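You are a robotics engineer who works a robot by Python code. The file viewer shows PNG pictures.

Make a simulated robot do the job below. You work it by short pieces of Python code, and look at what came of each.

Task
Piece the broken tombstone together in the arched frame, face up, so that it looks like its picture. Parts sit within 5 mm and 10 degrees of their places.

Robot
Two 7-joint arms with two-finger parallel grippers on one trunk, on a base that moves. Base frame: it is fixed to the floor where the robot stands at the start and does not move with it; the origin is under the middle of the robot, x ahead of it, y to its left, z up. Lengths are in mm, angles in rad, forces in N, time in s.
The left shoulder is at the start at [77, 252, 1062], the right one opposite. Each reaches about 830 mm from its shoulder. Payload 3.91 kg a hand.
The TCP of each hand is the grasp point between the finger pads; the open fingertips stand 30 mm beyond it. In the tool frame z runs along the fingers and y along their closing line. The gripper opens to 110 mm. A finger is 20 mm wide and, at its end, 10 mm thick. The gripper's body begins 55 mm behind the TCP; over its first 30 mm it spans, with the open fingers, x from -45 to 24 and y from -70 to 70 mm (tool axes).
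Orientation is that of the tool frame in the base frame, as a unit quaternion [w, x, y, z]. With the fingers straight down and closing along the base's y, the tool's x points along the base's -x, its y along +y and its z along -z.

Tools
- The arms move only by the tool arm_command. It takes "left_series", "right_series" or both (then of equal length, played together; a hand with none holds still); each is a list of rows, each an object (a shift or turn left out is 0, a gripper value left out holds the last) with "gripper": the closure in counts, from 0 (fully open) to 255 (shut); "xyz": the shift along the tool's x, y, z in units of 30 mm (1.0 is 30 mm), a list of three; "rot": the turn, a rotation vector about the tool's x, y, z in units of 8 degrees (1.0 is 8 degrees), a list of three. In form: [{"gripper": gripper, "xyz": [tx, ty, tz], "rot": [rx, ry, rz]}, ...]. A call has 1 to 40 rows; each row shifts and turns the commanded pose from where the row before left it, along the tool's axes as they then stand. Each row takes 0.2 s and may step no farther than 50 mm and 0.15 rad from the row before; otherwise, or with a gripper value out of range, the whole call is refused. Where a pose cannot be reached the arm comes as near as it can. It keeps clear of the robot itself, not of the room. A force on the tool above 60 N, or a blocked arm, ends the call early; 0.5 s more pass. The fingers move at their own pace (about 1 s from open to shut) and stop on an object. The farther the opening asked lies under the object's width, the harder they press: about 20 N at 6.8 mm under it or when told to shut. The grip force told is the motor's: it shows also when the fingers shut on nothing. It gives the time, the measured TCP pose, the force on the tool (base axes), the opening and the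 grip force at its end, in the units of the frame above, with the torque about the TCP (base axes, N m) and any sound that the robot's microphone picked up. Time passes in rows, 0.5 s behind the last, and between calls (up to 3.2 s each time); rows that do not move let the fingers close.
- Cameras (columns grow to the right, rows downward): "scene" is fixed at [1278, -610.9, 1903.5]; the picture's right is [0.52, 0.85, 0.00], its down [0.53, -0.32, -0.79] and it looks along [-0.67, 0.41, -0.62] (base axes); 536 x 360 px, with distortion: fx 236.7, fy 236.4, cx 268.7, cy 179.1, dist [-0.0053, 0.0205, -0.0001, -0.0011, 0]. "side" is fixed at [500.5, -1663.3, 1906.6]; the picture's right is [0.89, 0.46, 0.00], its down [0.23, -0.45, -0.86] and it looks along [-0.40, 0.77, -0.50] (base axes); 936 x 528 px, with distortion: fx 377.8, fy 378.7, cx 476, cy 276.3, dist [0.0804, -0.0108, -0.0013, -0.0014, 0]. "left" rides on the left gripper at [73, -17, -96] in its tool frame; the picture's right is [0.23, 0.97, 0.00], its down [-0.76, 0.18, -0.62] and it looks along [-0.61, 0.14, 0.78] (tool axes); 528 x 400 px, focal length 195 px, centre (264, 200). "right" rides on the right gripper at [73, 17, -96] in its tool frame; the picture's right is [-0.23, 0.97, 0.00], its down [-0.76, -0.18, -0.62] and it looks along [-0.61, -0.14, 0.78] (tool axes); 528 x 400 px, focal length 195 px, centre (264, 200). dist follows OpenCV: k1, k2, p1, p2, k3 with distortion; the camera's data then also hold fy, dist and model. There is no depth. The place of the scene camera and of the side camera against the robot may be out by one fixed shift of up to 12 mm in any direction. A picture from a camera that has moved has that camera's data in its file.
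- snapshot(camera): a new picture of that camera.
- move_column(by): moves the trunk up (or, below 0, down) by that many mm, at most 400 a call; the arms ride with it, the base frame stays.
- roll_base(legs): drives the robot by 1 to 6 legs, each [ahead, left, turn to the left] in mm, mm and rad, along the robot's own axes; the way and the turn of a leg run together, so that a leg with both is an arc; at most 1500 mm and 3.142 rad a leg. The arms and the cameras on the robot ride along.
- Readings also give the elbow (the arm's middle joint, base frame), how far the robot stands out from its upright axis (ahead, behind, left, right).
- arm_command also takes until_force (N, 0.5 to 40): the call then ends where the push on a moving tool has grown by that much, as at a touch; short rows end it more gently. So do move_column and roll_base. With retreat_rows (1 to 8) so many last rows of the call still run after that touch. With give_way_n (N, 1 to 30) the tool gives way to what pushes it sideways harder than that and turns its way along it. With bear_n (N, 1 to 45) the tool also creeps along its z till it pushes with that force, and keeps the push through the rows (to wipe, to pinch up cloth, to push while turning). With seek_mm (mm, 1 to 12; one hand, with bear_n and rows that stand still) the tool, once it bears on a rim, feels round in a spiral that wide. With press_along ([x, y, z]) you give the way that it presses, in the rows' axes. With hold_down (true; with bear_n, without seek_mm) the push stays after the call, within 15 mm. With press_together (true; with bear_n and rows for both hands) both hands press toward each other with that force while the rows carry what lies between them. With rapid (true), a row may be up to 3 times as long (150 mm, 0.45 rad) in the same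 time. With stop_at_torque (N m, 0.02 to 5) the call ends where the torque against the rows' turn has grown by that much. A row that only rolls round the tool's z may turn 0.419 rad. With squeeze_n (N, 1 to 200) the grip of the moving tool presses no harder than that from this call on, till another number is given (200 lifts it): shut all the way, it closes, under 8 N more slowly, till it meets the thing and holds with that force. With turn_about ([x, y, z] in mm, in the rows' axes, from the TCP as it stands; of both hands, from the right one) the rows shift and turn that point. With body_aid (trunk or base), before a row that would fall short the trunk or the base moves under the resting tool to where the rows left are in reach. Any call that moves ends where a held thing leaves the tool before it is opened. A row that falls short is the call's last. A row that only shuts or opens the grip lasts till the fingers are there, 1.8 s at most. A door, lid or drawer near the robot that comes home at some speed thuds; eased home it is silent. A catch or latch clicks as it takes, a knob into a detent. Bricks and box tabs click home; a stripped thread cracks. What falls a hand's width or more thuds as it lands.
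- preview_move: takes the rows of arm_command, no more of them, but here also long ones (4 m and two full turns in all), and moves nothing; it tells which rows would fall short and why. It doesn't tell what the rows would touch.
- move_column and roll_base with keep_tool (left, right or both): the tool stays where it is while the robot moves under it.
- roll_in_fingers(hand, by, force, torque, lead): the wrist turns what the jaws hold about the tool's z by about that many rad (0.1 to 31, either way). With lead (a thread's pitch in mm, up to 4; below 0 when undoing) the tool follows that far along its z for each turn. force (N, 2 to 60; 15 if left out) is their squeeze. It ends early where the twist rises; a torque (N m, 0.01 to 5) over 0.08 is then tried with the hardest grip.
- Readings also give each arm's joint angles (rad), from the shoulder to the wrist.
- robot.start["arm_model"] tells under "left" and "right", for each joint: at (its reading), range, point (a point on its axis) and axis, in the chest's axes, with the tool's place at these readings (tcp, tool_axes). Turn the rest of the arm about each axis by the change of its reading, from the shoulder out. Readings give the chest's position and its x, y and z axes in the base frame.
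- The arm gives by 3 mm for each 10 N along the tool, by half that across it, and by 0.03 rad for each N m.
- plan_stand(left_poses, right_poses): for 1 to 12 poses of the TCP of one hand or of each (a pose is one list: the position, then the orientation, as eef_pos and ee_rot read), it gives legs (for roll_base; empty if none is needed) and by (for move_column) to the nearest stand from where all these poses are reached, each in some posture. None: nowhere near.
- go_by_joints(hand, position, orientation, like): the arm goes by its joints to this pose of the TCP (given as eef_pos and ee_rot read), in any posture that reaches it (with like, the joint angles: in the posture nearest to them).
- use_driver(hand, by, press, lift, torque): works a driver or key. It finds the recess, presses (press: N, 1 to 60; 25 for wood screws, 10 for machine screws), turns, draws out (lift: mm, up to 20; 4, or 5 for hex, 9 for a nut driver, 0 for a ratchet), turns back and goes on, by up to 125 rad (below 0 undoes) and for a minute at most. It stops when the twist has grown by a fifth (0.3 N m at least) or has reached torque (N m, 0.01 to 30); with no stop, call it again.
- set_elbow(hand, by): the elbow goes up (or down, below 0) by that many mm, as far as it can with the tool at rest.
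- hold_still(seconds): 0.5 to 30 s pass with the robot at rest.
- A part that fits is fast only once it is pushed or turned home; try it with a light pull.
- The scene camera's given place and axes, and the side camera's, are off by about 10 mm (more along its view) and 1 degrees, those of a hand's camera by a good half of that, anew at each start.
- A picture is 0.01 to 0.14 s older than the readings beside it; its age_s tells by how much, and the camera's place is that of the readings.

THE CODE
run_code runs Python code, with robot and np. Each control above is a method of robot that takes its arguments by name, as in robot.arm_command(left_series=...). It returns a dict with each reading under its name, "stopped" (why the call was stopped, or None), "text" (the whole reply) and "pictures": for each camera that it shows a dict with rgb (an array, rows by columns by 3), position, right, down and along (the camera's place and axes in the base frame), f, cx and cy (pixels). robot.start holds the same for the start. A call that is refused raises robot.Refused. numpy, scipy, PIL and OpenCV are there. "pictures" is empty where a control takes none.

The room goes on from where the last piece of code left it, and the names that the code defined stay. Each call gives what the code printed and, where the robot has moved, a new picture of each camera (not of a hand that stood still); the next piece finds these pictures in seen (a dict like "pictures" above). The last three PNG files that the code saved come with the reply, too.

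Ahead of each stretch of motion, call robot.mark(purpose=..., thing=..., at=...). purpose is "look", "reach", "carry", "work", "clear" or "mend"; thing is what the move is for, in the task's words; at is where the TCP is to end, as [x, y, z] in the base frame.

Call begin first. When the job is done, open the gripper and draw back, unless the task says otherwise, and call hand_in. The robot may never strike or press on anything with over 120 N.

Request:
begin()

```text
The code runs in /workdir/runs/start0.
clock: 0.0
left_eef_pos: [363.4, 412.4, 1027.3]
left_ee_rot: [0.0, -0.001, 1.0, 0.001]
left_wrist_force: [0.5, 0.5, -0.2]
left_wrist_torque: [0.0, 0.01, 0.0]
left_finger_gap: 110.0
left_grasp_force: 0.1
left_joint angles: [0.642, 1.913, 0.234, 2.129, 2.028, -1.642, 0.602]
left_elbow: [95.2, 563.7, 1180.9]
right_eef_pos: [365.6, 24.1, 1147.4]
right_ee_rot: [-0.001, -0.001, 1.0, 0.0]
right_wrist_force: [0.4, 0.6, -1.3]
right_wrist_torque: [0.02, 0.03, 0.02]
right_finger_gap: 109.9
right_grasp_force: 0.0
right_joint angles: [2.501, 0.075, -1.101, 1.627, -1.134, 2.011, -1.401]
right_elbow: [383.0, -251.0, 1194.2]
trunk travel left (down, up): [-325.0, 189.0]
robot x, y, heading: [-2.1, 1.7, -0.001]
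stands out: [452.0, 311.0, 641.0, 322.0]
chest position: [60.4, 1.1, 1074.2]
chest axes: [[0.8457, 0.0, -0.5337], [0.0, 1.0, 0.0], [0.5337, 0.0, 0.8457]]
at 0 s; pictures: scene, right, left, side
```

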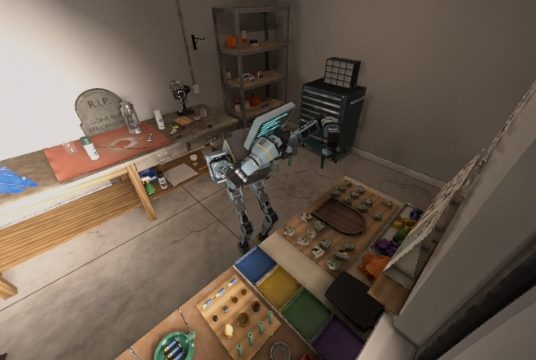

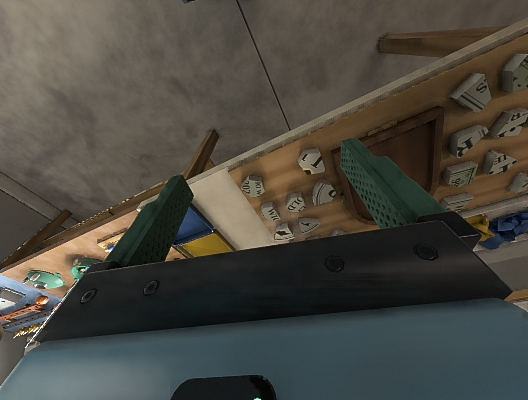

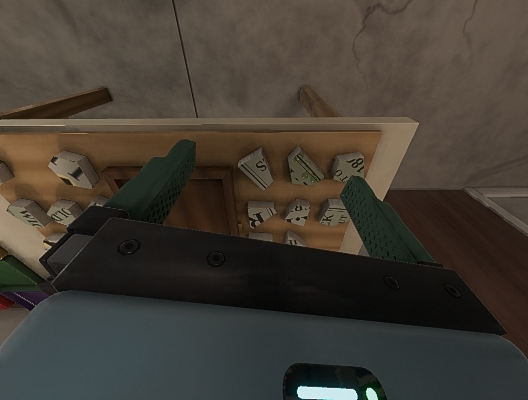

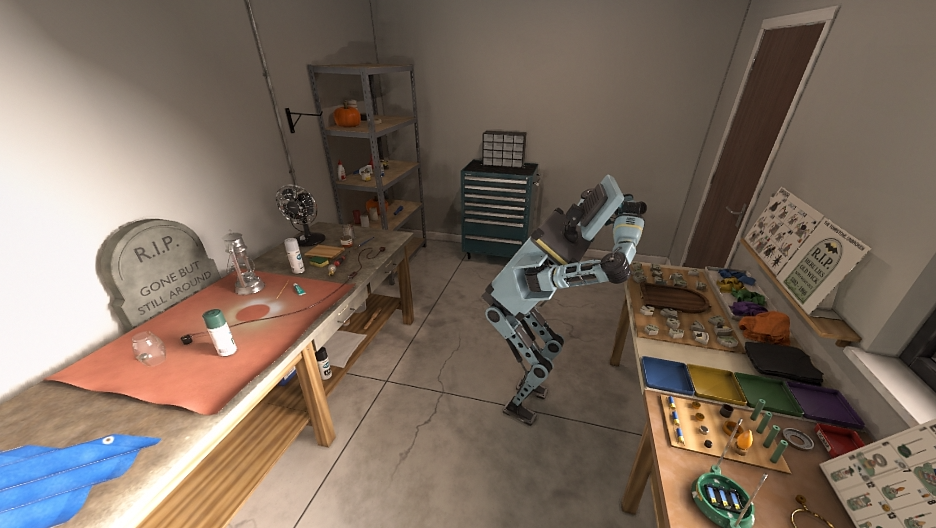

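```python
import cv2, os
from PIL import Image
print(robot.start.keys())
for k,v in robot.start['pictures'].items():
    print(k,{a:(b if a!='rgb' else b.shape) for a,b in v.items()})
print(robot.start['arm_model'])
P0=robot.start['pictures']
def crop(rgb,x0,y0,x1,y1,s,name):
    im=cv2.resize(rgb[y0:y1,x0:x1],None,fx=s,fy=s,interpolation=cv2.INTER_CUBIC)
    Image.fromarray(im).save(name)
crop(P0['side']['rgb'],600,170,900,400,4,'a.png')
crop(P0['scene']['rgb'],260,150,460,310,6,'b.png')
crop(P0['side']['rgb'],730,175,880,330,7,'c.png')
```

```text
dict_keys(['stopped', 'text', 'clock', 'left_eef_pos', 'left_ee_rot', 'left_wrist_force', 'left_wrist_torque', 'left_finger_gap', 'left_grasp_force', 'left_joint angles', 'left_elbow', 'right_eef_pos', 'right_ee_rot', 'right_wrist_force', 'right_wrist_torque', 'right_finger_gap', 'right_grasp_force', 'right_joint angles', 'right_elbow', 'trunk travel left (down, up)', 'robot x, y, heading', 'stands out', 'chest position', 'chest axes', 'pictures', 'arm_model'])
scene {'position': array([1278. , -610.9, 1903.5]), 'right': array([0.5228, 0.8524, 0.    ]), 'down': array([ 0.5251, -0.3221, -0.7877]), 'along': array([-0.6715,  0.4119, -0.616 ]), 'f': 236.7, 'cx': 268.7, 'cy': 179.1, 'fy': 236.4, 'dist': array([-0.0053,  0.0205, -0.0001, -0.0011,  0.    ]), 'model': 'radial', 'age_s': 0.097, 'rgb': (360, 536, 3)}
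right {'position': array([ 293.1,   39.6, 1242.4]), 'right': array([2.271e-01, 9.739e-01, 9.000e-04]), 'down': array([ 0.7619, -0.1782,  0.6227]), 'along': array([ 0.6066, -0.1408, -0.7824]), 'f': 194.8, 'cx': 264.0, 'cy': 200.0, 'age_s': 0.043, 'rgb': (400, 528, 3)}
left {'position': array([ 291.3,  395.7, 1123. ]), 'right': array([-0.2266,  0.974 , -0.0014]), 'down': array([0.7617, 0.1782, 0.6229]), 'along': array([ 0.607 ,  0.1401, -0.7823]), 'f': 194.8, 'cx': 264.0, 'cy': 200.0, 'age_s': 0.038, 'rgb': (400, 528, 3)}
side {'position': array([  500.5, -1663.3,  1906.6]), 'right': array([0.8877, 0.4604, 0.    ]), 'down': array([ 0.2313, -0.4459, -0.8647]), 'along': array([-0.3981,  0.7676, -0.5024]), 'f': 377.8, 'cx': 476.0, 'cy': 276.3, 'fy': 378.7, 'dist': array([ 0.0804, -0.0108, -0.0013, -0.0014,  0.    ]), 'model': 'radial', 'age_s': 0.112, 'rgb': (528, 936, 3)}
{'left': {'at': [0.64158, 1.9134, 0.23335, 2.12983, 2.0272, -1.64218, 0.60284], 'range': [[-1.15192, 2.96706], [-0.40143, 2.56563], [-2.56563, 2.56563], [0.03491, 2.51327], [-2.86234, 2.86234], [-2.00713, 2.00713], [-3.00197, 3.00197]], 'point': [[20.0, 182.0, 0.0], [20.0, 252.0, 0.0], [-0.1, 346.0, 26.9], [-27.4, 563.1, 112.3], [42.4, 530.3, 180.2], [179.6, 412.2, 284.4], [208.9, 412.2, 237.9]], 'axis': [[0.0, -1.0, 0.0], [0.8012, 0.0, 0.5984], [0.201, -0.9419, -0.2691], [0.7337, 0.3268, -0.5958], [-0.6569, 0.5654, -0.4988], [-0.4794, -0.8238, -0.3025], [-0.5336, 0.0, 0.8457]], 'slides': [False, False, False, False, False, False, False], 'tcp': [281.0, 412.2, 123.7], 'tool_axes': [[-0.8457, -0.0001, -0.5336], [-0.0001, 1.0, -0.0001], [0.5336, 0.0, -0.8457]]}, 'right': {'at': [2.50193, 0.07418, -1.1013, 1.62577, -1.13464, 2.00992, -1.4022], 'range': [[-1.15192, 2.96706], [-0.40143, 2.56563], [-2.56563, 2.56563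], [0.03491, 2.51327], [-2.86234, 2.86234], [-2.00713, 2.00713], [-3.00197, 3.00197]], 'point': [[20.0, -182.0, 0.0], [20.0, -252.0, 0.0], [79.4, -259.4, 79.9], [208.4, -250.0, 275.9], [190.8, -163.1, 327.8], [116.4, 23.3, 386.1], [145.8, 23.3, 339.6]], 'axis': [[0.0, -1.0, 0.0], [0.8023, 0.0, -0.597], [0.5953, -0.0742, 0.8], [-0.7355, -0.4512, 0.5055], [-0.3557, 0.8921, 0.2787], [-0.8333, -0.1678, -0.5267], [0.5342, 0.0005, -0.8454]], 'slides': [False, False, False, False, False, False, False], 'tcp': [217.9, 23.4, 225.4], 'tool_axes': [[-0.8454, -0.0001, -0.5342], [-0.0003, 1.0, 0.0004], [0.5342, 0.0005, -0.8454]]}}
at 0 s; pictures: a.png, b.png, c.png
```

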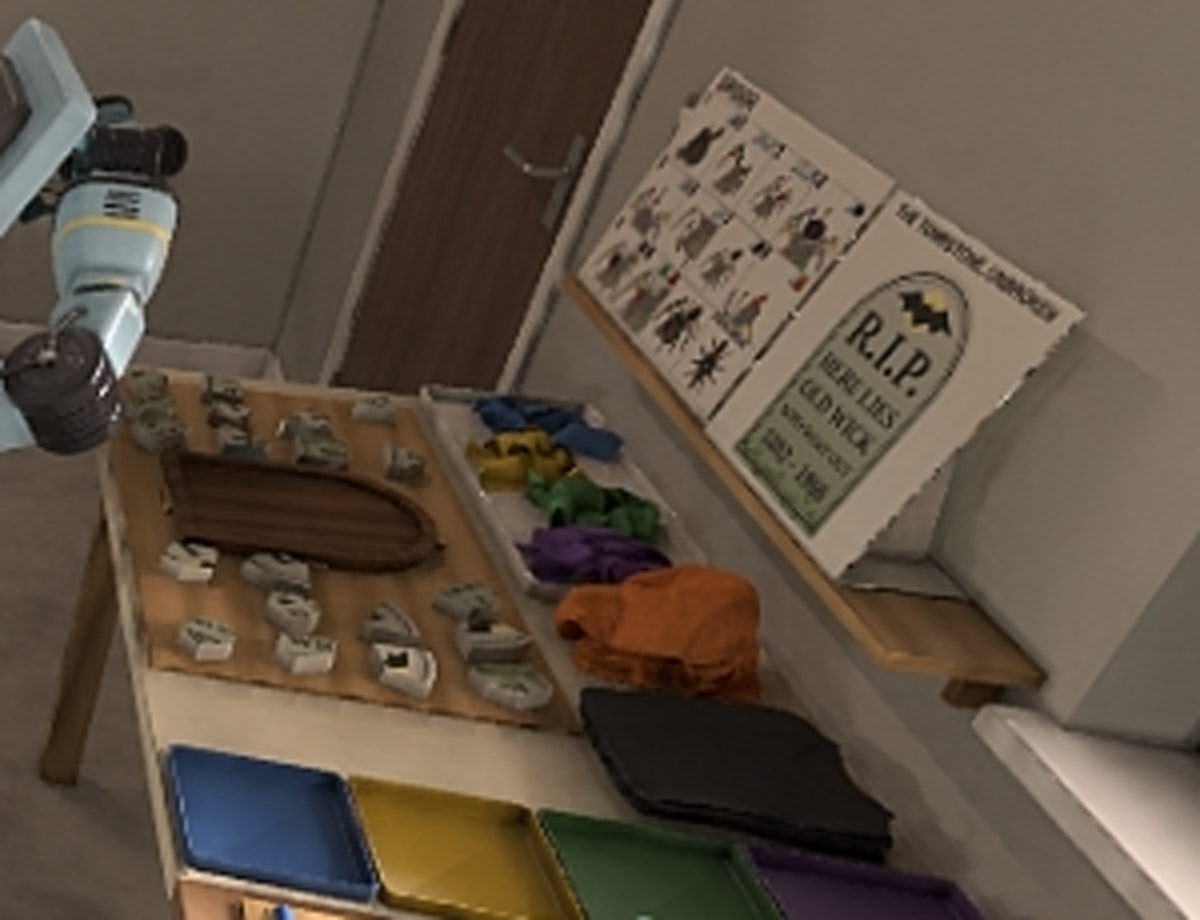

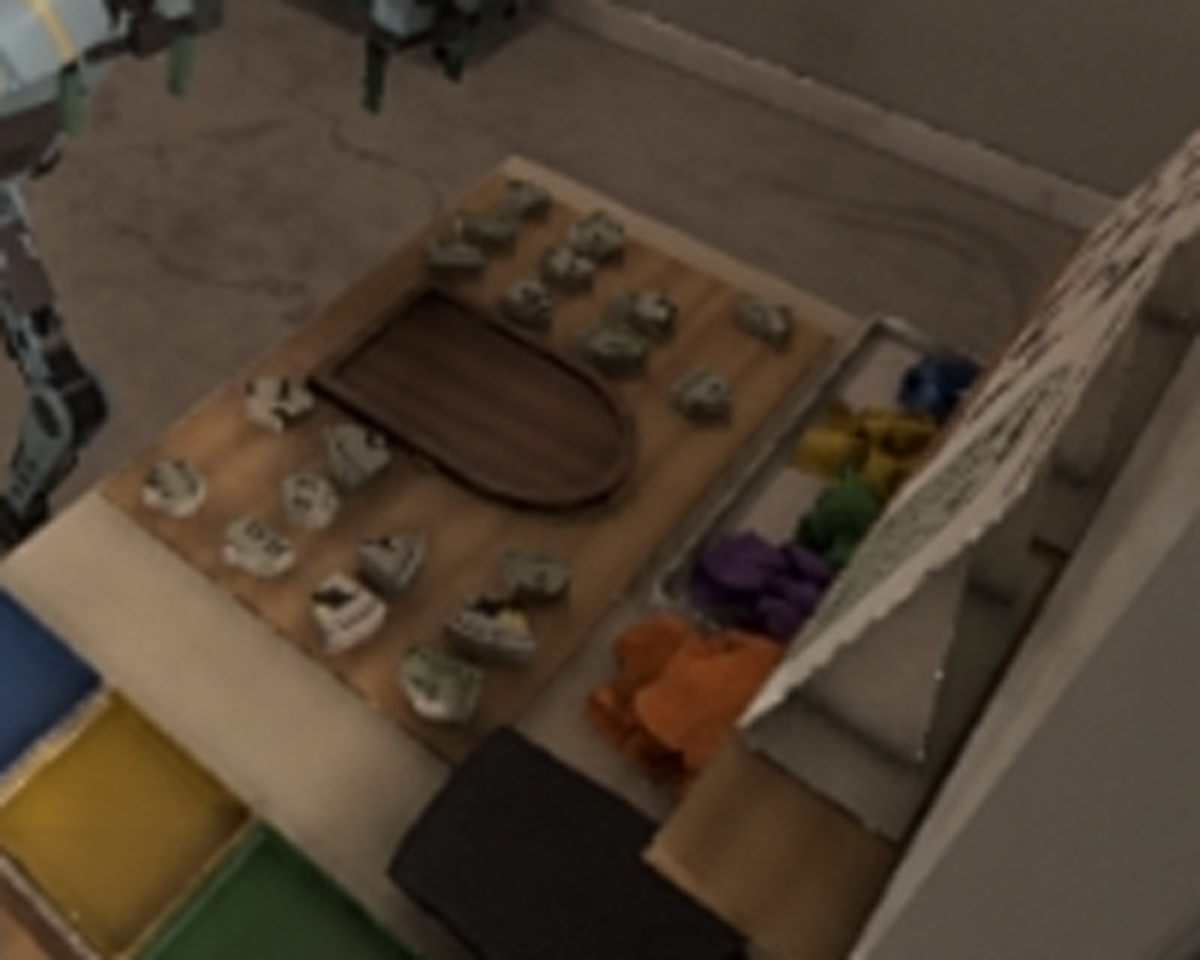

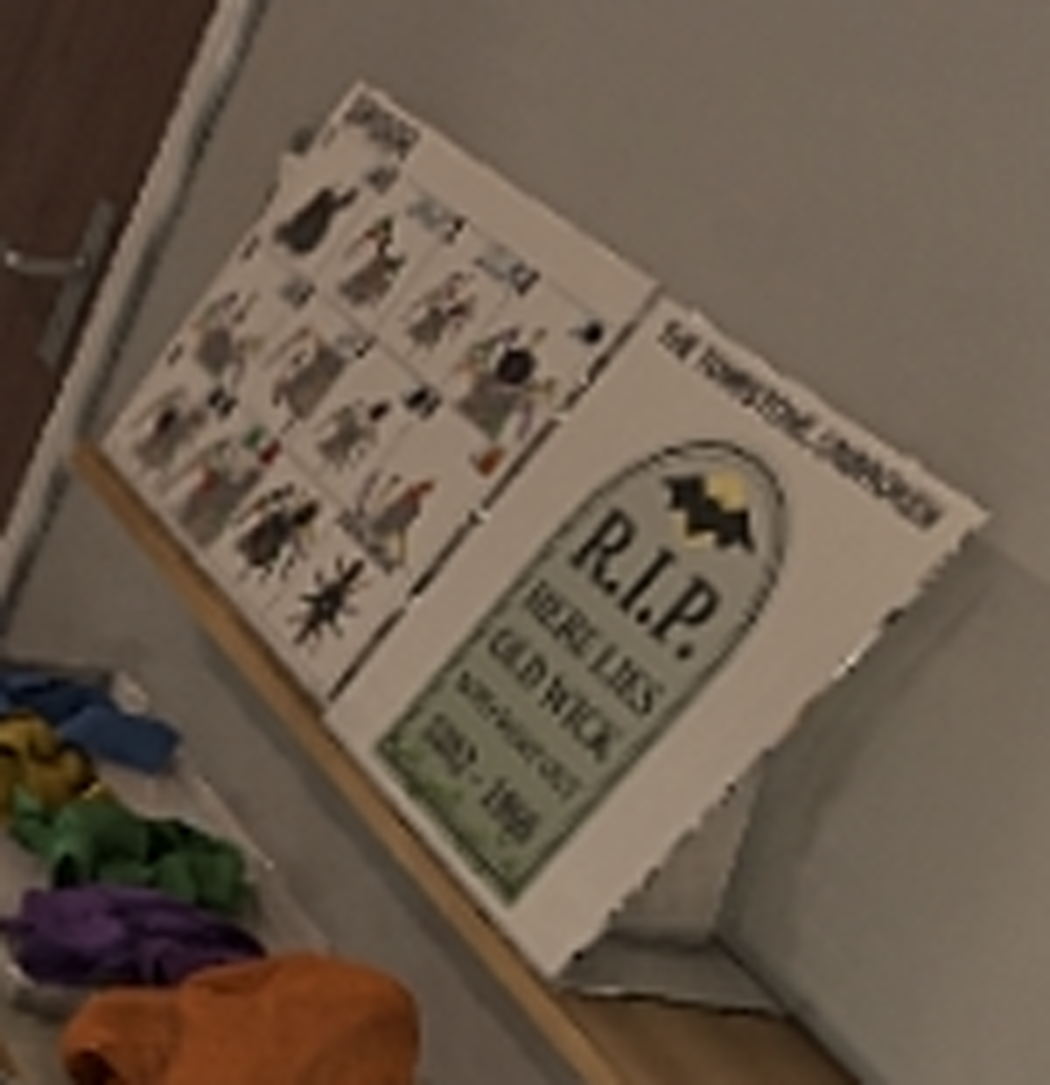

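```python
def camK(c):
    return np.array([[c['f'],0,c['cx']],[0,c.get('fy',c['f']),c['cy']],[0,0,1.]])
def camR(c):
    return np.array([c['right'],c['down'],c['along']],float)
def proj(c,P):
    P=np.atleast_2d(np.asarray(P,float))
    q=(P-c['position'])@camR(c).T
    x=q[:,0]/q[:,2];y=q[:,1]/q[:,2]
    if 'dist' in c:
        k1,k2,p1,p2,k3=c['dist'];r2=x*x+y*y
        d=1+k1*r2+k2*r2*r2+k3*r2**3
        x,y=x*d+2*p1*x*y+p2*(r2+2*x*x),y*d+p1*(r2+2*y*y)+2*p2*x*y
    return np.stack([c['f']*x+c['cx'],c.get('fy',c['f'])*y+c['cy']],1)
def ray(c,uv):
    uv=np.atleast_2d(np.asarray(uv,float))
    n=cv2.undistortPoints(uv.reshape(-1,1,2),camK(c),np.asarray(c.get('dist',np.zeros(5)),float)).reshape(-1,2)
    d=np.c_[n,np.ones(len(n))]@camR(c)
    return d/np.linalg.norm(d,axis=1,keepdims=True)
def onz(c,uv,z):
    d=ray(c,uv);t=(z-c['position'][2])/d[:,2]
    return c['position']+d*t[:,None]
def tri(obs):
    A=np.zeros((3,3));b=np.zeros(3)
    for c,uv in obs:
        d=ray(c,uv)[0];M=np.eye(3)-np.outer(d,d);A+=M;b+=M@c['position']
    p=np.linalg.solve(A,b)
    return p,[np.round(proj(c,p)[0]-uv,1) for c,uv in obs]
crop(P0['left']['rgb'],0,100,440,280,3,'a.png')
crop(P0['right']['rgb'],210,20,528,260,4,'b.png')
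# frame corners
print(tri([(P0['scene'],(260+312/6,150+380/6)),(P0['side'],(600+176/4,170+540/4))]))
print(tri([(P0['scene'],(260+432/6,150+288/6)),(P0['side'],(600+163/4,170+452/4))]))
print(tri([(P0['left'],(232,167)),(P0['right'],(443,107))]))
```

```text
(array([516.90090191, 183.40264798, 789.07627627]), [array([-0. ,  0.2]), array([-0.1, -0.2])])
(array([475.92449042, 395.4055981 , 792.78119329]), [array([ 0. , -0.2]), array([0.1, 0.3])])
(array([474.91390754, 377.92256142, 807.24289707]), [array([-0. ,  0.2]), array([-0. , -0.1])])
at 0 s; pictures: a.png, b.png
```

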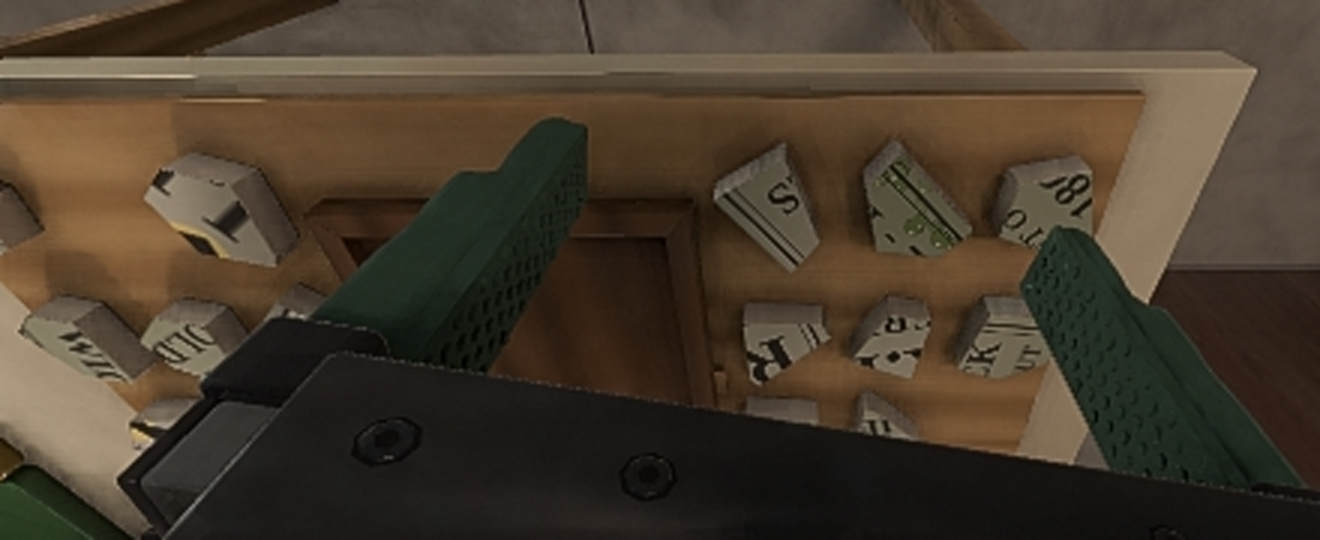

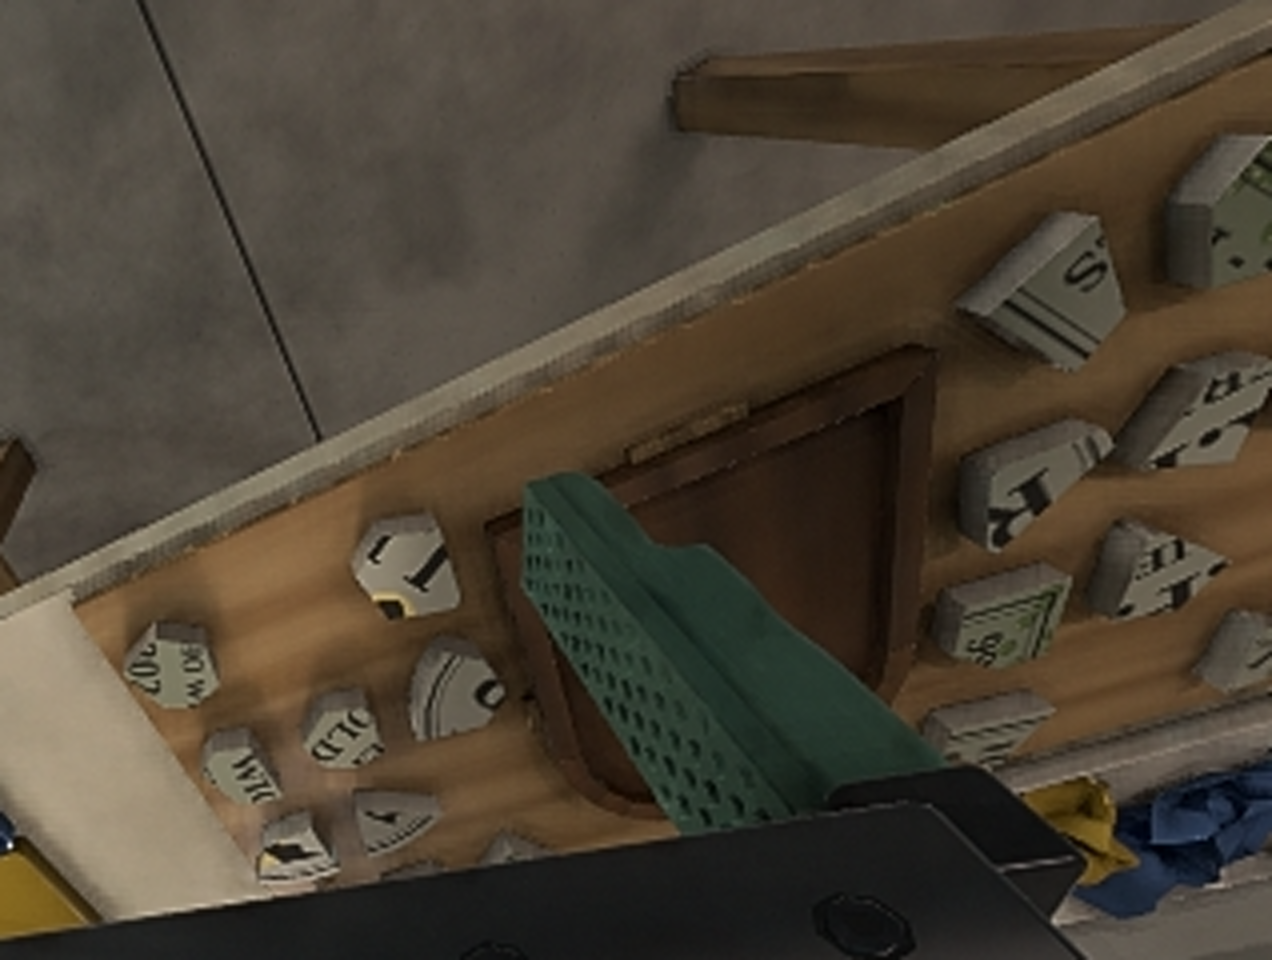

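```python
import time
print(os.cpu_count())
from scipy.spatial.transform import Rotation as Rot
def ortho(c,z,x0,x1,y0,y1,s,interp=cv2.INTER_CUBIC,img=None):
    # picture up = +x, picture right = -y
    H=int((x1-x0)*s);W=int((y1-y0)*s)
    X=x1-(np.arange(H)+.5)/s;Y=y1-(np.arange(W)+.5)/s
    XX,YY=np.meshgrid(X,Y,indexing='ij')
    P=np.stack([XX.ravel(),YY.ravel(),np.full(XX.size,z)],1)
    uv=proj(c,P).astype(np.float32)
    uv[((P-c['position'])@c['along'])<5]=-99
    return cv2.remap(c['rgb'] if img is None else img,uv[:,0].reshape(H,W),uv[:,1].reshape(H,W),interp)
def grid(im,x0,x1,y0,y1,s,step=100):
    im=im.copy()
    for x in range(int(np.ceil(x0/step)*step),int(x1),step):
        r=int((x1-x)*s);cv2.line(im,(0,r),(12,r),(0,255,255),1);cv2.putText(im,str(x),(14,r+4),0,.4,(0,255,255),1)
        for y in range(int(np.ceil(y0/step)*step),int(y1),step):
            cv2.drawMarker(im,(int((y1-y)*s),r),(0,255,255),cv2.MARKER_CROSS,6,1)
    for y in range(int(np.ceil(y0/step)*step),int(y1),step):
        cc=int((y1-y)*s);cv2.putText(im,str(y),(cc-12,12),0,.4,(0,255,255),1)
    return im
def gain(im,g=1.5): return np.clip(im.astype(float)*g,0,255).astype(np.uint8)
B=(350,1000,-120,720,1.3)
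Image.fromarray(grid(gain(ortho(P0['scene'],800,*B)),*B)).save('a.png')
Image.fromarray(grid(gain(ortho(P0['right'],815,*B)),*B)).save('b.png')
Image.fromarray(grid(gain(ortho(P0['left'],815,*B)),*B)).save('c.png')
L=lambda x,y:(P0['left'],(x/3-.33,100+y/3-.33)); R=lambda x,y:(P0['right'],(210+x/4-.37,20+y/4-.37))
for a,b in [((714,192),(966,322)),((793,271),(1066,371)),((819,242),(1126,306)),((754,387),(992,551)),((830,336),(1114,448)),((275,266),(460,606)),((143,199),(352,572)),((668,236),(901,400)),((695,199),(935,350))]:
    print(tri([L(*a),R(*b)]))
```

```text
2
(array([463.41889165, 387.07201466, 810.81608384]), [array([-0., -0.]), array([0. , 0.1])])
(array([502.07175168, 444.19573843, 815.42766571]), [array([-0.1, -1.6]), array([0.6, 1.4])])
(array([472.32303037, 453.48749422, 822.18840675]), [array([-0. , -1.9]), array([0.6, 1.7])])
(array([600.95477593, 437.57616995, 825.52328951]), [array([-0.2, -2.2]), array([1.3, 1.7])])
(array([548.5542887 , 481.32344411, 820.16176298]), [array([-0.1, -0.8]), array([0.5, 0.7])])
(array([564.56692086, 130.23041198, 826.17109201]), [array([-0.1, -1.3]), array([0.4, 0.9])])
(array([530.19649663,  69.18077416, 823.53858331]), [array([-0.5, -2.7]), array([0.7, 1.8])])
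(array([496.25909596, 363.7582878 , 815.47408725]), [array([-0. , -0.6]), array([0.2, 0.5])])
(array([473.39474456, 376.74257313, 809.06746908]), [array([-0. ,  0.8]), array([-0.1, -0.7])])
at 0 s; pictures: a.png, b.png, c.png
```

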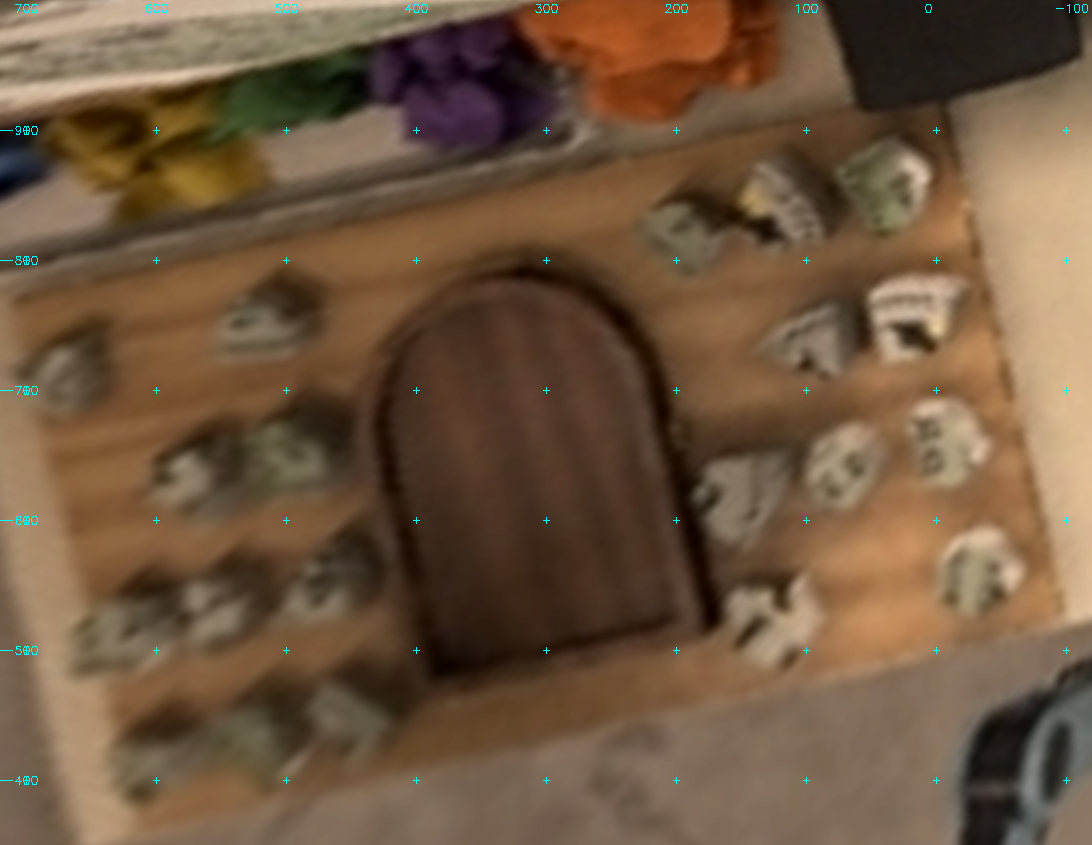

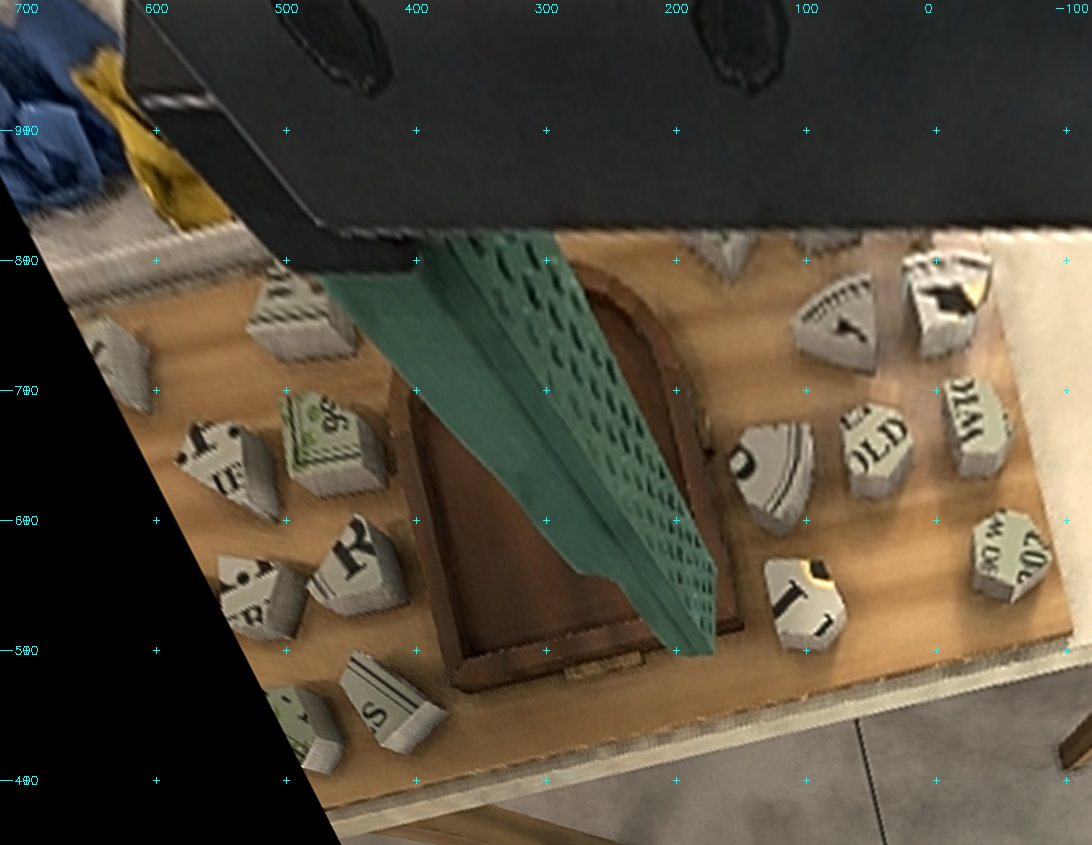

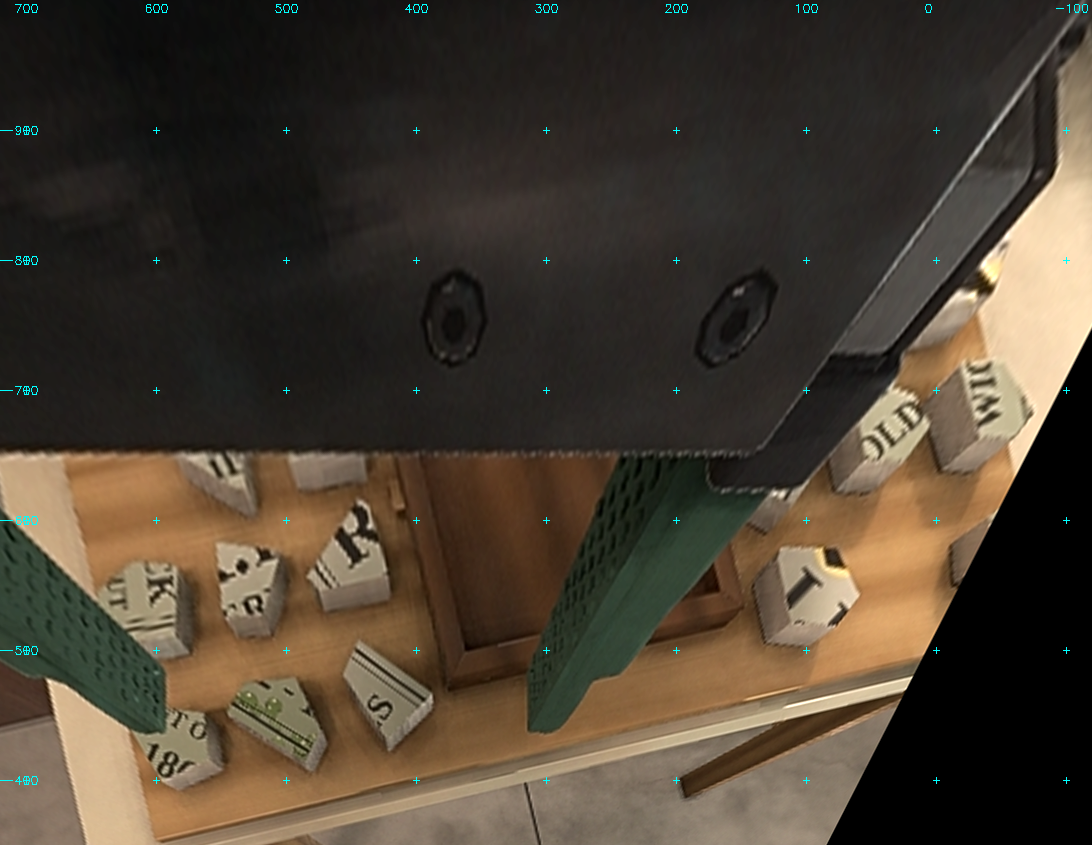

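```python
def sideview(c,y,x0,x1,z0,z1,s):
    H=int((z1-z0)*s);W=int((x1-x0)*s)
    ZZ,XX=np.meshgrid(z1-(np.arange(H)+.5)/s,x0+(np.arange(W)+.5)/s,indexing='ij')
    uv=proj(c,np.stack([XX.ravel(),np.full(XX.size,y),ZZ.ravel()],1)).astype(np.float32)
    im=gain(cv2.remap(c['rgb'],uv[:,0].reshape(H,W),uv[:,1].reshape(H,W),cv2.INTER_CUBIC))
    for x in range(x0,x1,100):
        cv2.putText(im,str(x),(int((x-x0)*s),12),0,.35,(0,255,255),1)
        for z in range(z0,z1,100):
            cv2.drawMarker(im,(int((x-x0)*s),int((z1-z)*s)),(0,255,255),cv2.MARKER_CROSS,5,1)
            if x==x0: cv2.putText(im,str(z),(3,int((z1-z)*s)),0,.35,(0,255,255),1)
    return im
Image.fromarray(sideview(P0['side'],-130,-400,700,-100,1600,.6)).save('a.png')
def down(yaw):
    # fingers down; yaw 0: tool x along -x, y along +y
    return Rot.from_euler('z',yaw).as_matrix()@np.diag([-1.,1,-1])
def q_of(Rm):
    q=Rot.from_matrix(Rm).as_quat();return [float(q[3]),float(q[0]),float(q[1]),float(q[2])]
def R_of(q): return Rot.from_quat([q[1],q[2],q[3],q[0]]).as_matrix()
Lp=[[430,580,850],[720,660,850],[790,320,850],[510,190,850],[750,500,850],[490,350,850]]
Rp=[[560,-30,850],[860,40,850],[830,190,850],[790,320,850],[490,350,850],[530,120,850]]
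r=robot.plan_stand(left_poses=[p+q_of(down(.2)) for p in Lp],right_poses=[p+q_of(down(.2)) for p in Rp])
print(r)
print([m for m in dir(robot) if not m.startswith('_')])
```

```text
{'stopped': None, 'text': 'legs: None\nby: None', 'legs': None, 'by': None, 'pictures': {}}
['Refused', 'start']
at 0 s; pictures: scene, side, a.png
```

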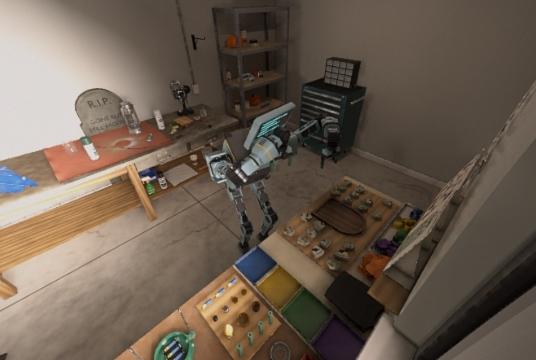

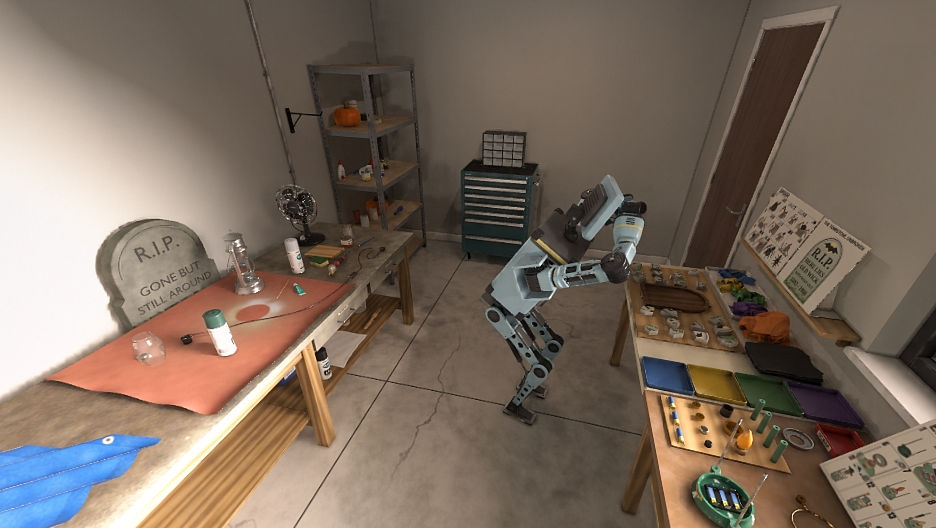

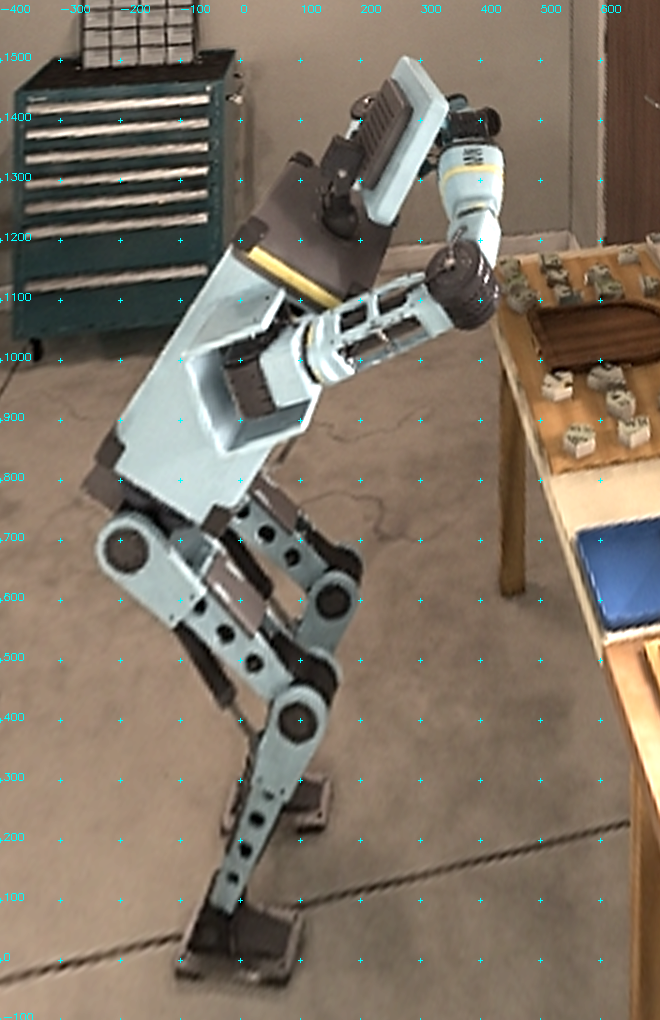

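```python
AM=robot.start['arm_model']
def rodr(a,t):
    K=np.array([[0,-a[2],a[1]],[a[2],0,-a[0]],[-a[1],a[0],0]])
    return np.eye(3)+np.sin(t)*K+(1-np.cos(t))*K@K
MD={}
for h in AM:
    m=AM[h];ax=np.array(m['axis']);ax/=np.linalg.norm(ax,axis=1,keepdims=True)
    MD[h]=dict(at=np.array(m['at']),rng=np.array(m['range']),pt=np.array(m['point']),ax=ax,tcp=np.array(m['tcp']),R=Rot.from_matrix(np.array(m['tool_axes']).T).as_matrix())
def fk(h,q):
    m=MD[h];Rm=np.eye(3);t=np.zeros(3);pts=[];axs=[]
    for i in range(7):
        pts.append(Rm@m['pt'][i]+t);axs.append(Rm@m['ax'][i])
        Ri=rodr(m['ax'][i],q[i]-m['at'][i])
        t=t+Rm@(m['pt'][i]-Ri@m['pt'][i]);Rm=Rm@Ri
    return Rm@m['tcp']+t,Rm@m['R'],np.array(pts),np.array(axs)
def ik(h,p,Rt,q0,n=60,marg=.05,center=0.0):
    m=MD[h];q=np.array(q0,float);lo=m['rng'][:,0]+marg;hi=m['rng'][:,1]-marg
    for it in range(n):
        pp,RR,pts,axs=fk(h,q)
        e=np.r_[(p-pp)/300,Rot.from_matrix(Rt@RR.T).as_rotvec()]
        if np.linalg.norm(e)<1e-3: return q,True
        J=np.r_[np.cross(axs,pp-pts).T/300,axs.T]
        w=np.ones(7)
        for k in range(3):
            Jw=J*w;dq=w*(Jw.T@np.linalg.solve(Jw@Jw.T+1e-3*np.eye(6),e))
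            bad=((q<=lo+1e-6)&(dq<0))|((q>=hi-1e-6)&(dq>0))
            if not bad.any():break
            w[bad]=0
        s=np.abs(dq).max()
        if s>.4:dq*=.4/s
        q=np.clip(q+dq,lo,hi)
    return q,False
S=robot.start
Cp=np.array(S['chest position']);CR=np.array(S['chest axes']).T
for h in ('left','right'):
    p,Rm,pts,_=fk(h,S[h+'_joint angles']);print(CR@p+Cp,(CR@Rm).round(2).tolist(),(CR@pts[3]+Cp))
def reachmap(h,p):  # p in robot's own frame
    pc=CR.T@(np.array(p,float)-Cp)
    q,ok=ik(h,pc,CR.T@down(0),S[h+'_joint angles'],n=150)
    if not ok: return None
    return q.round(2),(CR@fk(h,q)[2][3]+Cp).round()
for h,sg in (('left',1),('right',-1)):
  for p in [(310,330),(310,130),(310,-80),(460,-80),(620,0),(560,-80),(630,330),(630,130),(460,0)]:
    print(h,p,reachmap(h,(p[0],sg*p[1],850)))
```

```text
[ 364.23231302  413.23057046 1029.18878568] [[-1.0, 0.0, 0.0], [0.0, 1.0, -0.0], [-0.0, -0.0, -1.0]] [  97.11573364  564.24093588 1183.69723975]
[ 364.90896714   24.00148935 1148.29554552] [[-1.0, 0.0, -0.0], [0.0, 1.0, -0.0], [0.0, -0.0, -1.0]] [ 384.01332291 -249.17777264 1196.02830611]
left (310, 330) None
left (310, 130) None
left (310, -80) None
left (460, -80) None
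left (620, 0) None
left (560, -80) None
left (630, 330) (array([-0.7 ,  2.52,  0.9 ,  1.22,  2.  , -1.22,  0.44]), array([ 353.,  429., 1133.]))
left (630, 130) None
left (460, 0) None
right (310, 330) None
right (310, 130) None
right (310, -80) (array([ 2.06, -0.02, -1.59,  1.97, -1.65,  1.59, -1.15]), array([ 408., -213., 1038.]))
right (460, -80) (array([ 2.01,  0.01, -1.5 ,  1.52, -1.69,  1.63, -1.64]), array([ 408., -224., 1026.]))
right (620, 0) (array([ 2.02,  0.01, -1.42,  0.94, -1.76,  1.62, -2.23]), array([ 409., -225., 1029.]))
right (560, -80) (array([ 2.02, -0.11, -1.46,  1.04, -1.73,  1.62, -2.01]), array([ 403., -186., 1031.]))
right (630, 330) (array([ 1.92,  0.71, -1.27,  1.22, -1.78,  1.67, -2.66]), array([ 345., -445., 1016.]))
right (630, 130) (array([ 1.97,  0.33, -1.36,  1.17, -1.77,  1.66, -2.33]), array([ 398., -333., 1019.]))
right (460, 0) (array([ 1.98,  0.24, -1.46,  1.74, -1.71,  1.67, -1.66]), array([ 404., -302., 1015.]))
at 0 s; pictures: none, as the robot has not moved
```

```python
rng=np.random.default_rng(0)
def allik(h,p,Rt,N=25,Cp_=None,CR_=None):
    Cp_=Cp if Cp_ is None else Cp_;CR_=CR if CR_ is None else CR_
    pc=CR_.T@(np.array(p,float)-Cp_);out=[]
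    for i in range(N):
        q0=rng.uniform(MD[h]['rng'][:,0],MD[h]['rng'][:,1])
        q,ok=ik(h,pc,CR_.T@Rt,q0,n=60)
        if ok: out.append((q,CR_@fk(h,q)[2][3]+Cp_))
    return out
for h,sg in (('left',1),):
  for p in [(310,330),(310,-80),(620,0),(460,0)]:
    print(h,p)
    for q,e in allik(h,(p[0],sg*p[1],850),down(0),N=30)[:8]: print('   ',q.round(2),e.round())
for Lq,Rq in [(Lp,[]),([],Rp),(Lp[:2],Rp[:2]),(Lp[:3],Rp[:4])]:
    kw={}
    if Lq: kw['left_poses']=[p+q_of(down(.2)) for p in Lq]
    if Rq: kw['right_poses']=[p+q_of(down(.2)) for p in Rq]
    print(robot.plan_stand(**kw)['text'])
```

```text
left (310, 330)
left (310, -80)
    [ 2.25 -0.05 -1.72  1.96  1.62 -1.38  1.99] [ 407.  208. 1096.]
    [ 2.24 -0.05 -1.72  1.96 -1.53  1.39 -1.15] [ 407.  208. 1093.]
    [ 2.36 -0.07 -1.8   1.96 -1.45  1.26 -1.16] [ 401.  201. 1129.]
    [ 1.84 -0.04 -1.43  1.96  1.35 -1.81  1.96] [396. 209. 972.]
    [ 2.3  -0.06 -1.76  1.96  1.65 -1.32  1.99] [ 404.  205. 1113.]
    [ 2.82 -0.25 -2.1   1.96  2.12 -0.77  1.78] [ 332.  145. 1251.]
    [ 1.74 -0.06 -1.36  1.96  1.27 -1.92  1.93] [384. 203. 942.]
    [ 2.92 -0.31 -2.16  1.96 -0.86  0.67 -1.47] [ 308.  126. 1269.]
left (620, 0)
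    [ 1.7  -0.19 -0.63  0.93  0.53 -1.96  0.67] [380. 172. 949.]
    [ 1.7  -0.19 -0.63  0.93  0.54 -1.95  0.68] [381. 172. 949.]
    [ 1.97 -0.01 -1.31  0.93 -1.86  1.68 -2.24] [ 407.  222. 1016.]
    [ 2.29 -0.03 -2.    0.93  1.96 -1.33  0.88] [ 407.  214. 1102.]
    [ 1.83 -0.06 -1.01  0.93  0.97 -1.82  0.83] [398. 206. 981.]
    [ 1.7  -0.19 -0.64  0.93  0.54 -1.95  0.68] [381. 172. 949.]
    [ 2.41 -0.12 -2.3   0.93 -0.84  1.19 -2.35] [ 398.  193. 1135.]
    [ 2.16  0.   -1.71  0.93 -1.46  1.47 -2.22] [ 410.  225. 1068.]
left (460, 0)
    [ 1.72  0.17 -1.17  1.74  1.2  -1.93  1.41] [387. 283. 941.]
    [ 1.71  0.17 -1.15  1.74  1.18 -1.95  1.41] [385. 281. 936.]
    [ 2.81 -0.12 -2.44  1.74 -0.73  0.74 -2.  ] [ 348.  195. 1251.]
    [ 2.07  0.24 -1.56  1.74 -1.64  1.57 -1.65] [ 407.  304. 1042.]
    [ 1.7   0.16 -1.15  1.74  1.18 -1.96  1.4 ] [385. 280. 935.]
    [ 2.1   0.24 -1.61  1.74  1.53 -1.53  1.5 ] [ 407.  304. 1052.]
    [ 1.72  0.17 -1.17  1.74  1.2  -1.93  1.41] [387. 283. 942.]
    [ 1.79  0.2  -1.25  1.74  1.27 -1.86  1.44] [393. 291. 962.]
legs: [[75.0, 225.0, 0.0], [0.0, 0.0, -0.524]]
by: -200.0
legs: [[75.0, 75.0, 0.0], [0.0, 0.0, 1.047]]
by: -200.0
legs: [[375.0, 0.0, 0.0]]
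by: 100.0
legs: None
by: None
at 0 s; pictures: scene, side
```

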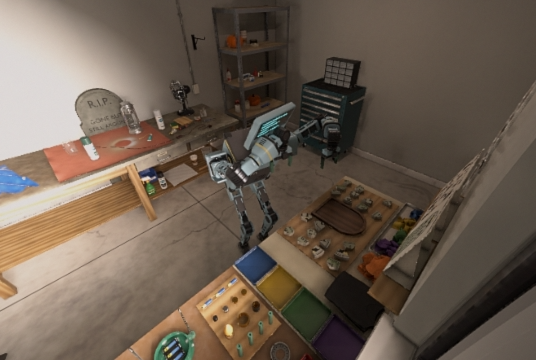

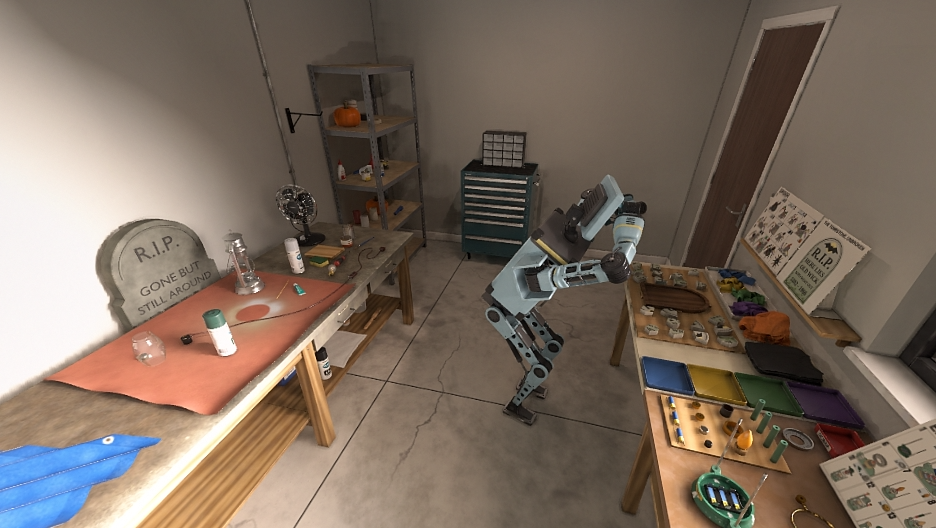

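```python
import pickle
LOG=[]   # every picture with the hand's readings
ST=dict(robot.start)
def keep(r,tag):
    global ST
    if 'left_eef_pos' in r: ST=dict(r)
    for k,c in r.get('pictures',{}).items():
        if k in('left','right'):
            LOG.append(dict(tag=tag,h=k,c=c,p=np.array(ST[k+'_eef_pos'],float),R=R_of(ST[k+'_ee_rot']),gap=ST[k+'_finger_gap']))
    return r
keep(robot.start,'start')
robot.mark(purpose='reach',thing='tombstone pieces and arched frame',at=[500,290,1147])
r=keep(robot.roll_base(legs=[[172,167,0.225]]),'stand')
print(r['text']);print(r.keys(),r['pictures'].keys())
```

```text
clock: 2.5
left_eef_pos: [418.7, 672.1, 1026.8]
left_ee_rot: [0.0, -0.113, 0.994, 0.0]
left_wrist_force: [0.1, -0.9, 0.2]
left_wrist_torque: [0.02, -0.01, -0.04]
left_finger_gap: 110.0
left_grasp_force: 0.0
left_joint angles: [0.642, 1.913, 0.234, 2.129, 2.026, -1.642, 0.602]
left_elbow: [124.0, 757.0, 1181.4]
right_eef_pos: [506.8, 293.0, 1147.4]
right_ee_rot: [0.0, -0.112, 0.994, 0.0]
right_wrist_force: [-0.1, 0.3, -0.6]
right_wrist_torque: [-0.01, -0.01, 0.02]
right_finger_gap: 109.9
right_grasp_force: 0.1
right_joint angles: [2.501, 0.075, -1.101, 1.627, -1.134, 2.011, -1.401]
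right_elbow: [588.9, 30.7, 1193.9]
trunk travel left (down, up): [-325.0, 189.0]
robot x, y, heading: [159.0, 188.7, 0.224]
stands out: [453.0, 311.0, 642.0, 321.0]
chest position: [216.5, 202.2, 1072.8]
chest axes: [[0.8241, 0.1892, -0.534], [-0.224, 0.9746, -0.0003], [0.5203, 0.1198, 0.8455]]
dict_keys(['stopped', 'text', 'clock', 'left_eef_pos', 'left_ee_rot', 'left_wrist_force', 'left_wrist_torque', 'left_finger_gap', 'left_grasp_force', 'left_joint angles', 'left_elbow', 'right_eef_pos', 'right_ee_rot', 'right_wrist_force', 'right_wrist_torque', 'right_finger_gap', 'right_grasp_force', 'right_joint angles', 'right_elbow', 'trunk travel left (down, up)', 'robot x, y, heading', 'stands out', 'chest position', 'chest axes', 'pictures']) dict_keys([])
at 2 s; pictures: scene, right, left, side
```

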